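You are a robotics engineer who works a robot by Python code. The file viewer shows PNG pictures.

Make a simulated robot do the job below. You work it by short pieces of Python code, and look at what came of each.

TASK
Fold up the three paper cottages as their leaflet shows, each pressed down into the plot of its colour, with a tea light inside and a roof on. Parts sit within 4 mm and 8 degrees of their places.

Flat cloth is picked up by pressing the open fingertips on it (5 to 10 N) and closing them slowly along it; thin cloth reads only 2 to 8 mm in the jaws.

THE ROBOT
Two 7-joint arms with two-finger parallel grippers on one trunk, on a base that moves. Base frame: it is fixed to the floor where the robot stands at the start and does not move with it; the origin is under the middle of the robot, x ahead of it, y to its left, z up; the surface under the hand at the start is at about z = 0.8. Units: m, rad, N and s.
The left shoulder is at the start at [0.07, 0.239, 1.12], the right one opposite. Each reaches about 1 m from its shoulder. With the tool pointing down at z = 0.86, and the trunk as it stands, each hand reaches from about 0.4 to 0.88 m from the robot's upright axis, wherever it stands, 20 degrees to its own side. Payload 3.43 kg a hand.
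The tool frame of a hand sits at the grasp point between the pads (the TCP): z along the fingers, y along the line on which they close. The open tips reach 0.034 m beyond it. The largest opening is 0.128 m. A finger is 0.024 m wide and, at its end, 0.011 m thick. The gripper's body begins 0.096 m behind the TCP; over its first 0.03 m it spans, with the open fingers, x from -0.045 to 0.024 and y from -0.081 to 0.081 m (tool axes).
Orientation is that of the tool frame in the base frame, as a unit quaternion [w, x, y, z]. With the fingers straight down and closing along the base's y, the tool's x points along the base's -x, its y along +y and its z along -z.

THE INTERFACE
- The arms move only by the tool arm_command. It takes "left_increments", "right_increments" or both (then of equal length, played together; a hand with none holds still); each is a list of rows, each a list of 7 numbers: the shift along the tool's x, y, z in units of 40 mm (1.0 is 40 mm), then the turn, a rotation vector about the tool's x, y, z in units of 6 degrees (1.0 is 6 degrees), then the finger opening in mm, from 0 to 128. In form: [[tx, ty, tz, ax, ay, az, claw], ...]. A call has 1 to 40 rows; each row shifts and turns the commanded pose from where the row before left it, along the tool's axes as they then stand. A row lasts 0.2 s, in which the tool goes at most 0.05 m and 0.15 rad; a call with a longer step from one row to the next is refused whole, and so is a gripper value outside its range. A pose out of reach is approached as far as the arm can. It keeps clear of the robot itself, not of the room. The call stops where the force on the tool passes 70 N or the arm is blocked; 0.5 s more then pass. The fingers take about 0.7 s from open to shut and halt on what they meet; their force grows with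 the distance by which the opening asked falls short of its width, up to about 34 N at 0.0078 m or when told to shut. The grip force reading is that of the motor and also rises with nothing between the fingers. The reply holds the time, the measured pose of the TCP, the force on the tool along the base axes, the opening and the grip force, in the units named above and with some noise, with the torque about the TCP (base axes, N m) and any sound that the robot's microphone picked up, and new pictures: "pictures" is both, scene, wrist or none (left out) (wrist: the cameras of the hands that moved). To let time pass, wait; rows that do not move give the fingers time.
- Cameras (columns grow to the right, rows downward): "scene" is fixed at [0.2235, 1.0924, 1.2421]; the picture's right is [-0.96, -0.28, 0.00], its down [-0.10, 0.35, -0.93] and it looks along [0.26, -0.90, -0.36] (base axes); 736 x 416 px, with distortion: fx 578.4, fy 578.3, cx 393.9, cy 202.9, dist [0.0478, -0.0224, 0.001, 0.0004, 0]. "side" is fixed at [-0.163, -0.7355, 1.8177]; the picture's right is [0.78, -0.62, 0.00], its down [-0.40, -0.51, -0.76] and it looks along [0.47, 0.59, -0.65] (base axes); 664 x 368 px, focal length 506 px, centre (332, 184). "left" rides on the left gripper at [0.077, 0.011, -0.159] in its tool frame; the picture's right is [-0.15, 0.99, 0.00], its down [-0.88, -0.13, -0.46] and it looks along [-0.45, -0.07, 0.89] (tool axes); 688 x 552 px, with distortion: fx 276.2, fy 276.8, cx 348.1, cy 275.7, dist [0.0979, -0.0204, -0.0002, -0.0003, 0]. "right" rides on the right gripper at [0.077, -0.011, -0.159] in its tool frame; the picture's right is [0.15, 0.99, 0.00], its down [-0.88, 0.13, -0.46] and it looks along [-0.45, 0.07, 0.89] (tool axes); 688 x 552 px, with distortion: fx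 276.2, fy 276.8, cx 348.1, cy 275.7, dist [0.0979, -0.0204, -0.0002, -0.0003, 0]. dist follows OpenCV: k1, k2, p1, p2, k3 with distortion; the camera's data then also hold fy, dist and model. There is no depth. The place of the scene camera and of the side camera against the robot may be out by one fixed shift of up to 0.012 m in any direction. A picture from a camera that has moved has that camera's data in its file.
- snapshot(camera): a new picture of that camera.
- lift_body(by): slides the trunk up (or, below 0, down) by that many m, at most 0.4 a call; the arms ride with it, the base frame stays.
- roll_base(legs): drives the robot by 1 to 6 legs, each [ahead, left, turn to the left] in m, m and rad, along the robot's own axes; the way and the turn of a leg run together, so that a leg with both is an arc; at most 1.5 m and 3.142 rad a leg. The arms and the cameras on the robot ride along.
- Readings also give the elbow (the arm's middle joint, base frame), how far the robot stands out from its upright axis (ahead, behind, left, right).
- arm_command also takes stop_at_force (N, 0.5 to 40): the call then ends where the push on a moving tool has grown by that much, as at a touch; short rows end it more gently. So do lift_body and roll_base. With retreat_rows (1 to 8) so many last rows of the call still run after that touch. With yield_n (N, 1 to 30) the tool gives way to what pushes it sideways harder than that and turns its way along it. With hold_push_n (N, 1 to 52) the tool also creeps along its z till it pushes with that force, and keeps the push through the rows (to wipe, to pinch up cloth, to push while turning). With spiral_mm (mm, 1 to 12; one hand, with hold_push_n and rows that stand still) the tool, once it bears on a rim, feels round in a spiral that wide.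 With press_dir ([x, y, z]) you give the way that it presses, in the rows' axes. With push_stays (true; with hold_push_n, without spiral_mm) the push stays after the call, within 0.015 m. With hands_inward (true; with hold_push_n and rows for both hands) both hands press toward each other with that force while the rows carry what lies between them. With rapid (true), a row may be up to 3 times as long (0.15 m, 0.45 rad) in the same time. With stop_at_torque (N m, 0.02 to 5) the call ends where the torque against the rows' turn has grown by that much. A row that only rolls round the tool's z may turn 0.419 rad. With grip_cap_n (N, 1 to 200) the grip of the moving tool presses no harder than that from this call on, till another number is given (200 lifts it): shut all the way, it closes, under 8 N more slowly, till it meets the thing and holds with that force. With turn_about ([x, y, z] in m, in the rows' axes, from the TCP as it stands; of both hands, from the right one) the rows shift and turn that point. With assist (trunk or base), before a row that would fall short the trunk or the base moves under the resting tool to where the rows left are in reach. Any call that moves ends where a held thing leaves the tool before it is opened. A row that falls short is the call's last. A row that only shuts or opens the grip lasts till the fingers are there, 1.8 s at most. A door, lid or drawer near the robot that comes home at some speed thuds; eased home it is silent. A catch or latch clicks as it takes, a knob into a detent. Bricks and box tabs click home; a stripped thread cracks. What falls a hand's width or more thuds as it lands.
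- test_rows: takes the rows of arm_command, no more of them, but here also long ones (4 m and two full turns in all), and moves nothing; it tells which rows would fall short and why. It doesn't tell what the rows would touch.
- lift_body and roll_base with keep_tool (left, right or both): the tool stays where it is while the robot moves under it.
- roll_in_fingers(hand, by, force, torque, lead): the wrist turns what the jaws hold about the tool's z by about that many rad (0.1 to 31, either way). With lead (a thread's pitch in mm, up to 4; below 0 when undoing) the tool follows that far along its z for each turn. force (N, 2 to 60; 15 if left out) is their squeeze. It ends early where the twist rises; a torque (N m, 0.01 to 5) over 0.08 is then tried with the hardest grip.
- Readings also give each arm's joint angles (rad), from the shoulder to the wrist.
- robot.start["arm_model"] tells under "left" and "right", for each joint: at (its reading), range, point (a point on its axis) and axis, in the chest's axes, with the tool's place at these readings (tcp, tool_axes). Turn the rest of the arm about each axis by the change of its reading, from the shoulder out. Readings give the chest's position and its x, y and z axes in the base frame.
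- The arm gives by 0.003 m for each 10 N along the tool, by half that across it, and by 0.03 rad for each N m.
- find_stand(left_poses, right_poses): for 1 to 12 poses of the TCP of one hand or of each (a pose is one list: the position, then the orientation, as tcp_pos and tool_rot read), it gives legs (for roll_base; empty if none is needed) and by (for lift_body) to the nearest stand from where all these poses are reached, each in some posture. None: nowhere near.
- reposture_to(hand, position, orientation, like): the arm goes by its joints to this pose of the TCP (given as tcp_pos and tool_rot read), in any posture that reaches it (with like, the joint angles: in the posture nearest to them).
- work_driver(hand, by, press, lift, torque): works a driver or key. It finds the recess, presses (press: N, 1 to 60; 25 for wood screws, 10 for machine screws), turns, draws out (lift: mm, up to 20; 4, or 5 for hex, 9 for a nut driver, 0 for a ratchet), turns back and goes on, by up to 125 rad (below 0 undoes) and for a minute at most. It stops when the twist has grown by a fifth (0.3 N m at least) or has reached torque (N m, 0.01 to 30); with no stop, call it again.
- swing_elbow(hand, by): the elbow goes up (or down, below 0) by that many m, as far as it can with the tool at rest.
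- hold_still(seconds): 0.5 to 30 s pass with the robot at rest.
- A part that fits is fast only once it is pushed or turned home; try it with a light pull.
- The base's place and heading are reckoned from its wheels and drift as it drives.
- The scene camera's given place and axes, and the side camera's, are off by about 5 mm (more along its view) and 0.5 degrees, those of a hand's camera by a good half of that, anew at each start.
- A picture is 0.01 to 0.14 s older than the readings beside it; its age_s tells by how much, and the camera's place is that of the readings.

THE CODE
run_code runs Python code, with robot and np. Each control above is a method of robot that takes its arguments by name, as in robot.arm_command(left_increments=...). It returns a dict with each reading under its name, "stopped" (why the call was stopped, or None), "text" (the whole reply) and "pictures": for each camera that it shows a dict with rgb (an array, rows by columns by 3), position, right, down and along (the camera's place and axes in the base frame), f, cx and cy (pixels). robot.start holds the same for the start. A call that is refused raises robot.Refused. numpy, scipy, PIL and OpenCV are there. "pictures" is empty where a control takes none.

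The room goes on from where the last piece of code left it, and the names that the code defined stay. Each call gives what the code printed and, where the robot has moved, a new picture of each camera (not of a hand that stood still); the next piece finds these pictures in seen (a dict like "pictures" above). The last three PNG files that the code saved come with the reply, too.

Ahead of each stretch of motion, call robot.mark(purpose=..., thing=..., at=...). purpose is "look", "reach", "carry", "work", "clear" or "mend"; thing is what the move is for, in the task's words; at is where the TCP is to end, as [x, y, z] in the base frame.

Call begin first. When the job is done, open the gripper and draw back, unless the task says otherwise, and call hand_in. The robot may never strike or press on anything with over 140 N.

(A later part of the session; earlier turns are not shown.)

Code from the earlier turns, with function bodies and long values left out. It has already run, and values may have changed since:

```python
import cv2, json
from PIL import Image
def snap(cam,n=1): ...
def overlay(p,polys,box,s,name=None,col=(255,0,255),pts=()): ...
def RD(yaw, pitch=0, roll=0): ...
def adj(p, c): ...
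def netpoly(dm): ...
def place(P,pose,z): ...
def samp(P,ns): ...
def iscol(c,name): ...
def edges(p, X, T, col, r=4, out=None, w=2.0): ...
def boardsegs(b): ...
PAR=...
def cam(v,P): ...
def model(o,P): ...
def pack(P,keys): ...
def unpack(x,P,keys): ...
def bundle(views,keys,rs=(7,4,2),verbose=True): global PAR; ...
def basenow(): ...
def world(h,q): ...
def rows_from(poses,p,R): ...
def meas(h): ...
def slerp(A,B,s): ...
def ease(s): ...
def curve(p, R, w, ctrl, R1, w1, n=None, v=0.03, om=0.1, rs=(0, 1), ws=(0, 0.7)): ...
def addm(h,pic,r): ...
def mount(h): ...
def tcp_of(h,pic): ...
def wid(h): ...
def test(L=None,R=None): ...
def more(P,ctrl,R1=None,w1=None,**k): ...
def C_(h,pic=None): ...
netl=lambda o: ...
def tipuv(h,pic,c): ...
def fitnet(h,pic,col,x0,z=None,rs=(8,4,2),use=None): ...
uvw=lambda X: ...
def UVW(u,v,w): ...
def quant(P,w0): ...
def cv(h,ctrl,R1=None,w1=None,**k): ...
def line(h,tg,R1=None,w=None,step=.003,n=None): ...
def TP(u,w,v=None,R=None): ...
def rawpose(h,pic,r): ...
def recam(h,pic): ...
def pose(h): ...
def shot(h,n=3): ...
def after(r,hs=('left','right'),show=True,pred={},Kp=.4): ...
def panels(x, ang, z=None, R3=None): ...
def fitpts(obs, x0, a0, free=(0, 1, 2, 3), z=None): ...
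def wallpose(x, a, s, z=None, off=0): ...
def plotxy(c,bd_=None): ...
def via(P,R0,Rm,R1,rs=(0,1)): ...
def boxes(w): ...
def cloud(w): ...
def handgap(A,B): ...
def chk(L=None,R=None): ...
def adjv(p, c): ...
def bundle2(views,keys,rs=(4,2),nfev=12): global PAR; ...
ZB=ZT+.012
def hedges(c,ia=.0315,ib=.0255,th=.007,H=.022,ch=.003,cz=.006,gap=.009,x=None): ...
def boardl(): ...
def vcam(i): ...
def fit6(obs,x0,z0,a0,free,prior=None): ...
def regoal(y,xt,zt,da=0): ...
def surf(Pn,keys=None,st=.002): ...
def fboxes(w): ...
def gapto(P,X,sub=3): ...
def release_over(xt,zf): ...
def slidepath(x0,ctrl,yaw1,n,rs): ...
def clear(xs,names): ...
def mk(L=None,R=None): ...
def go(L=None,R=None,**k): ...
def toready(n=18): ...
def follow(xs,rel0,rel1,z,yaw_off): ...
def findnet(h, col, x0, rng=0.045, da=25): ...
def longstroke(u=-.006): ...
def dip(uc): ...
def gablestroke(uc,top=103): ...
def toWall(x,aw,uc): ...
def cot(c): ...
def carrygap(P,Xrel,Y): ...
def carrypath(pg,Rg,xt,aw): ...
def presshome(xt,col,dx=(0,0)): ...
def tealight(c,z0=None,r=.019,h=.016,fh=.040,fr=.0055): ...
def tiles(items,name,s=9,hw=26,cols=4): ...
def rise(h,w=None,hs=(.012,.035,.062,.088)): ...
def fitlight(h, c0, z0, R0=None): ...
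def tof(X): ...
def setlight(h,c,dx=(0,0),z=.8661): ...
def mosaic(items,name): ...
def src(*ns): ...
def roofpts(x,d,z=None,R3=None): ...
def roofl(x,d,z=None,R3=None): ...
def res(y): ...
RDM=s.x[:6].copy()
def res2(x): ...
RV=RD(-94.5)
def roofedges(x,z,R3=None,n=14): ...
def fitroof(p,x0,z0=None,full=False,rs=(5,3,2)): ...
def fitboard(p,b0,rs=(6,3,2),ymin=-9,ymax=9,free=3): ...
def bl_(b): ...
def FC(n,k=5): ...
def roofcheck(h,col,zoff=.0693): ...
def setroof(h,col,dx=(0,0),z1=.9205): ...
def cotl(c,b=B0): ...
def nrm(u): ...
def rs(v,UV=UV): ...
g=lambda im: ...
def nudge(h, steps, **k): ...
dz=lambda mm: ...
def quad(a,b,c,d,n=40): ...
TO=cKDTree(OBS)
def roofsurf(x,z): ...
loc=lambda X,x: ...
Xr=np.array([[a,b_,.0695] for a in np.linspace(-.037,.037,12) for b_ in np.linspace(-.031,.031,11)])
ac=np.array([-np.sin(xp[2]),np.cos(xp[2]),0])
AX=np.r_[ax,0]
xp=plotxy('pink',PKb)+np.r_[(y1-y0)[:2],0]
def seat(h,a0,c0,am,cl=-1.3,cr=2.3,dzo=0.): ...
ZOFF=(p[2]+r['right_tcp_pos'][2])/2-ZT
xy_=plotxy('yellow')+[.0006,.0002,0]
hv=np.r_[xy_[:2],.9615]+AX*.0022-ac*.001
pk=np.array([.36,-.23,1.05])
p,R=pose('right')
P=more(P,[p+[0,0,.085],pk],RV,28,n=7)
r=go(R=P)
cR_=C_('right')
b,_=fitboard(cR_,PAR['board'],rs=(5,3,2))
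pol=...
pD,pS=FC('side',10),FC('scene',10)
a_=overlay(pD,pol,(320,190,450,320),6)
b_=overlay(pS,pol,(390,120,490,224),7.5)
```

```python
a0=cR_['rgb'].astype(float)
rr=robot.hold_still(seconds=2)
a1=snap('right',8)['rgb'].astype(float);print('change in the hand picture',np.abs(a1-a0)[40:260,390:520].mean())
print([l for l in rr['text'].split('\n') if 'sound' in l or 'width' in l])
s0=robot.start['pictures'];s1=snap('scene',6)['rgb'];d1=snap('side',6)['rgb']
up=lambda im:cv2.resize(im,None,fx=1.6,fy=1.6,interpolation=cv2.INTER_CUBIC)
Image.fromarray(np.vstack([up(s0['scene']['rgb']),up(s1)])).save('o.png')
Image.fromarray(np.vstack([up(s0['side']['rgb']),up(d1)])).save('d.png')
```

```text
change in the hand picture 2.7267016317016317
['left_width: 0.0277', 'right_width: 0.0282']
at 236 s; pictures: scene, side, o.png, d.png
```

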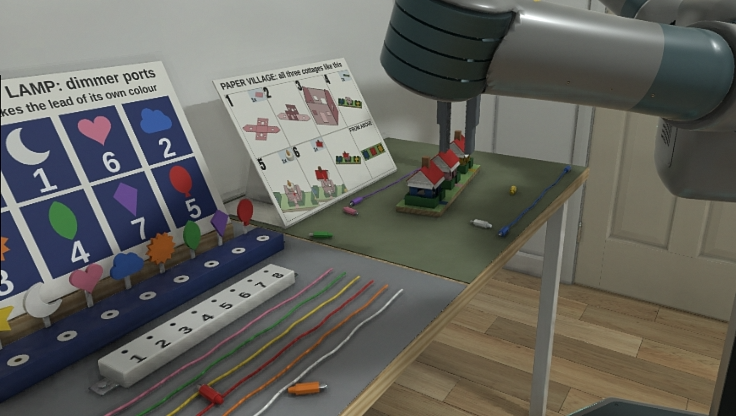

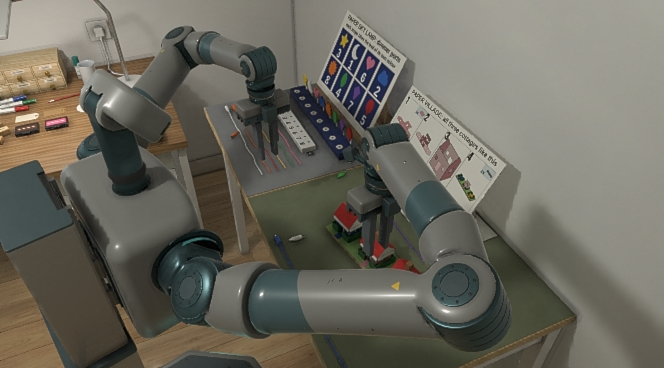

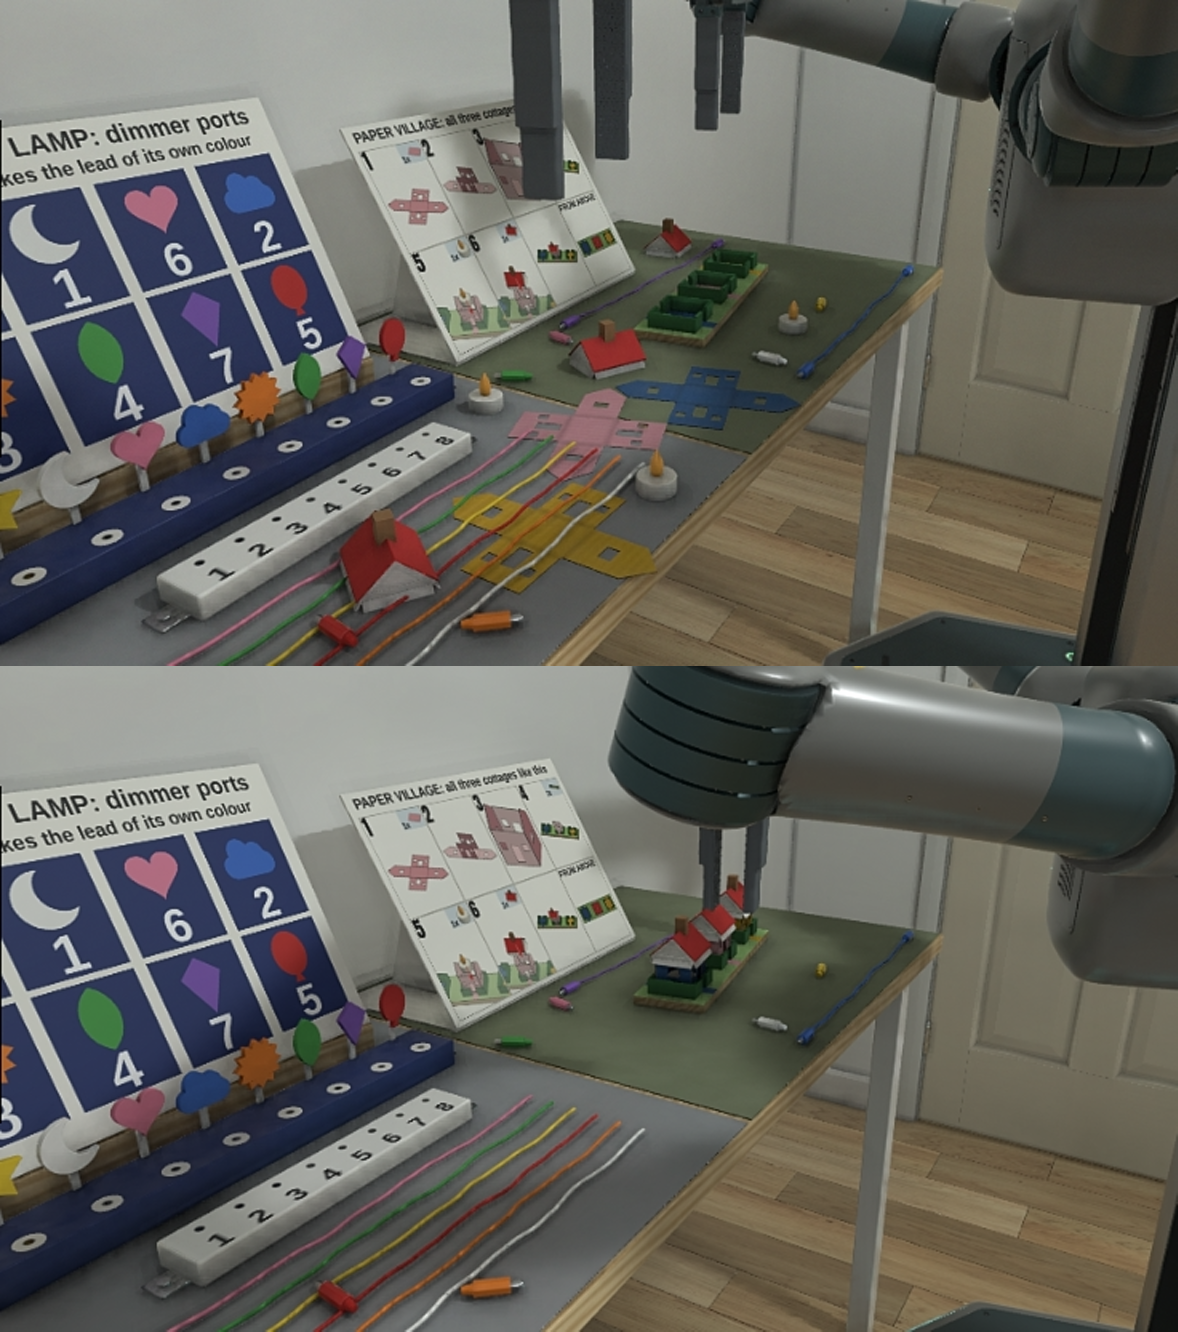

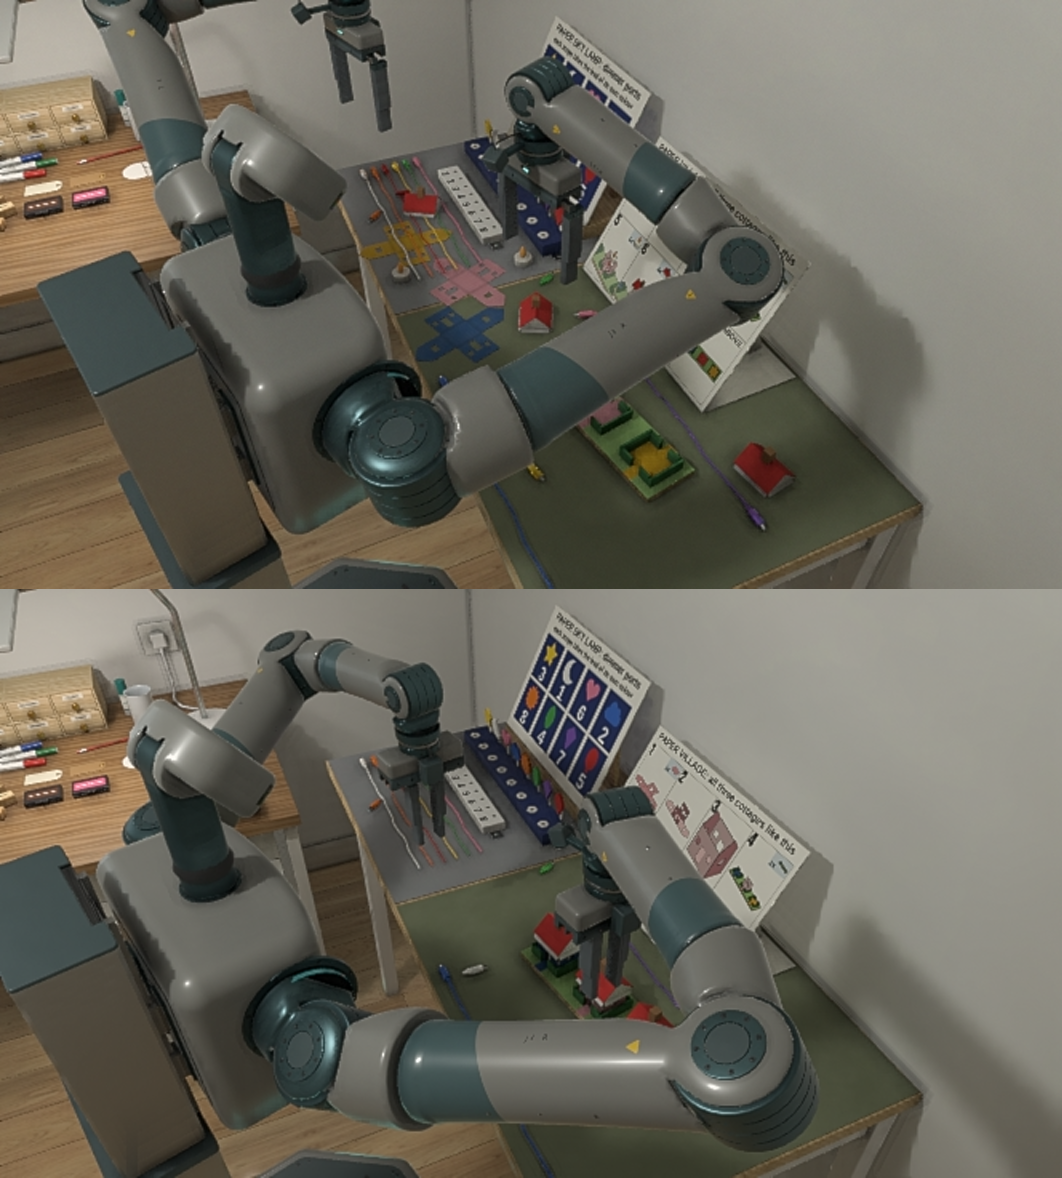

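```python
shot('right',8);c=C_('right');b,_=fitboard(c,PAR['board'],rs=(5,3,2))
for col in('yellow','pink'):
    y=fitroof(c,plotxy(col,b),ZB+.0408,rs=(3,2));print(col,loc(np.r_[y[:2],0],plotxy(col,b)));fitroof(c,plotxy(col,b),ZB+.0408,full=True,rs=(3,2))
overlay(FC('scene',10),pol,(390,120,490,224),8,'d.png');
```

```text
board [ 0.4754 -0.1226] yaw -94.67 n [ 0 44  7 21] med 0.11 [-0.06, -0.02, -0.11]
roof [ 0.4665 -0.2418] yaw -94.5 z 0.8533 roll 0.0 pitch 0.0 n 84 [14 14 14 14 14 14] med 0.19
yellow [-0.5  0.8]
roof [ 0.4661 -0.2414] yaw -94.5 z 0.8549 roll 1.6 pitch -0.0 n 84 [14 14 14 14 14 14] med 0.06
roof [ 0.4766 -0.1233] yaw -94.1 z 0.8533 roll 0.0 pitch 0.0 n 84 [14 14 14 14 14 14] med 0.25
pink [0.7 1.3]
roof [ 0.4751 -0.1239] yaw -94.1 z 0.8572 roll 0.3 pitch 0.7 n 84 [14 14 14 14 14 14] med 0.15
at 236 s; pictures: d.png
```

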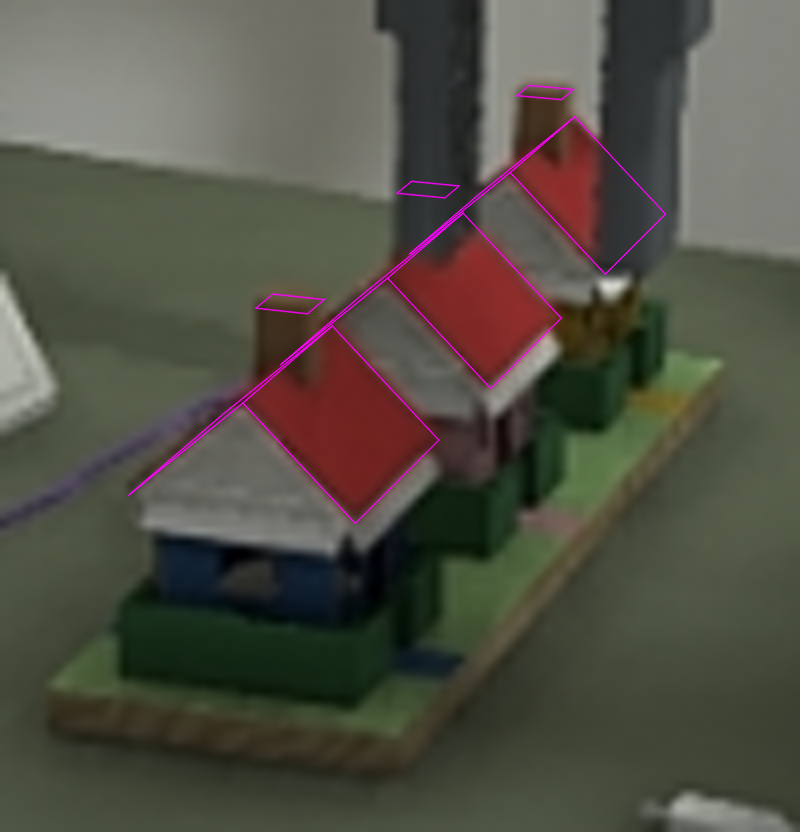

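Request:
hand_in()

```text
Handed in.
```

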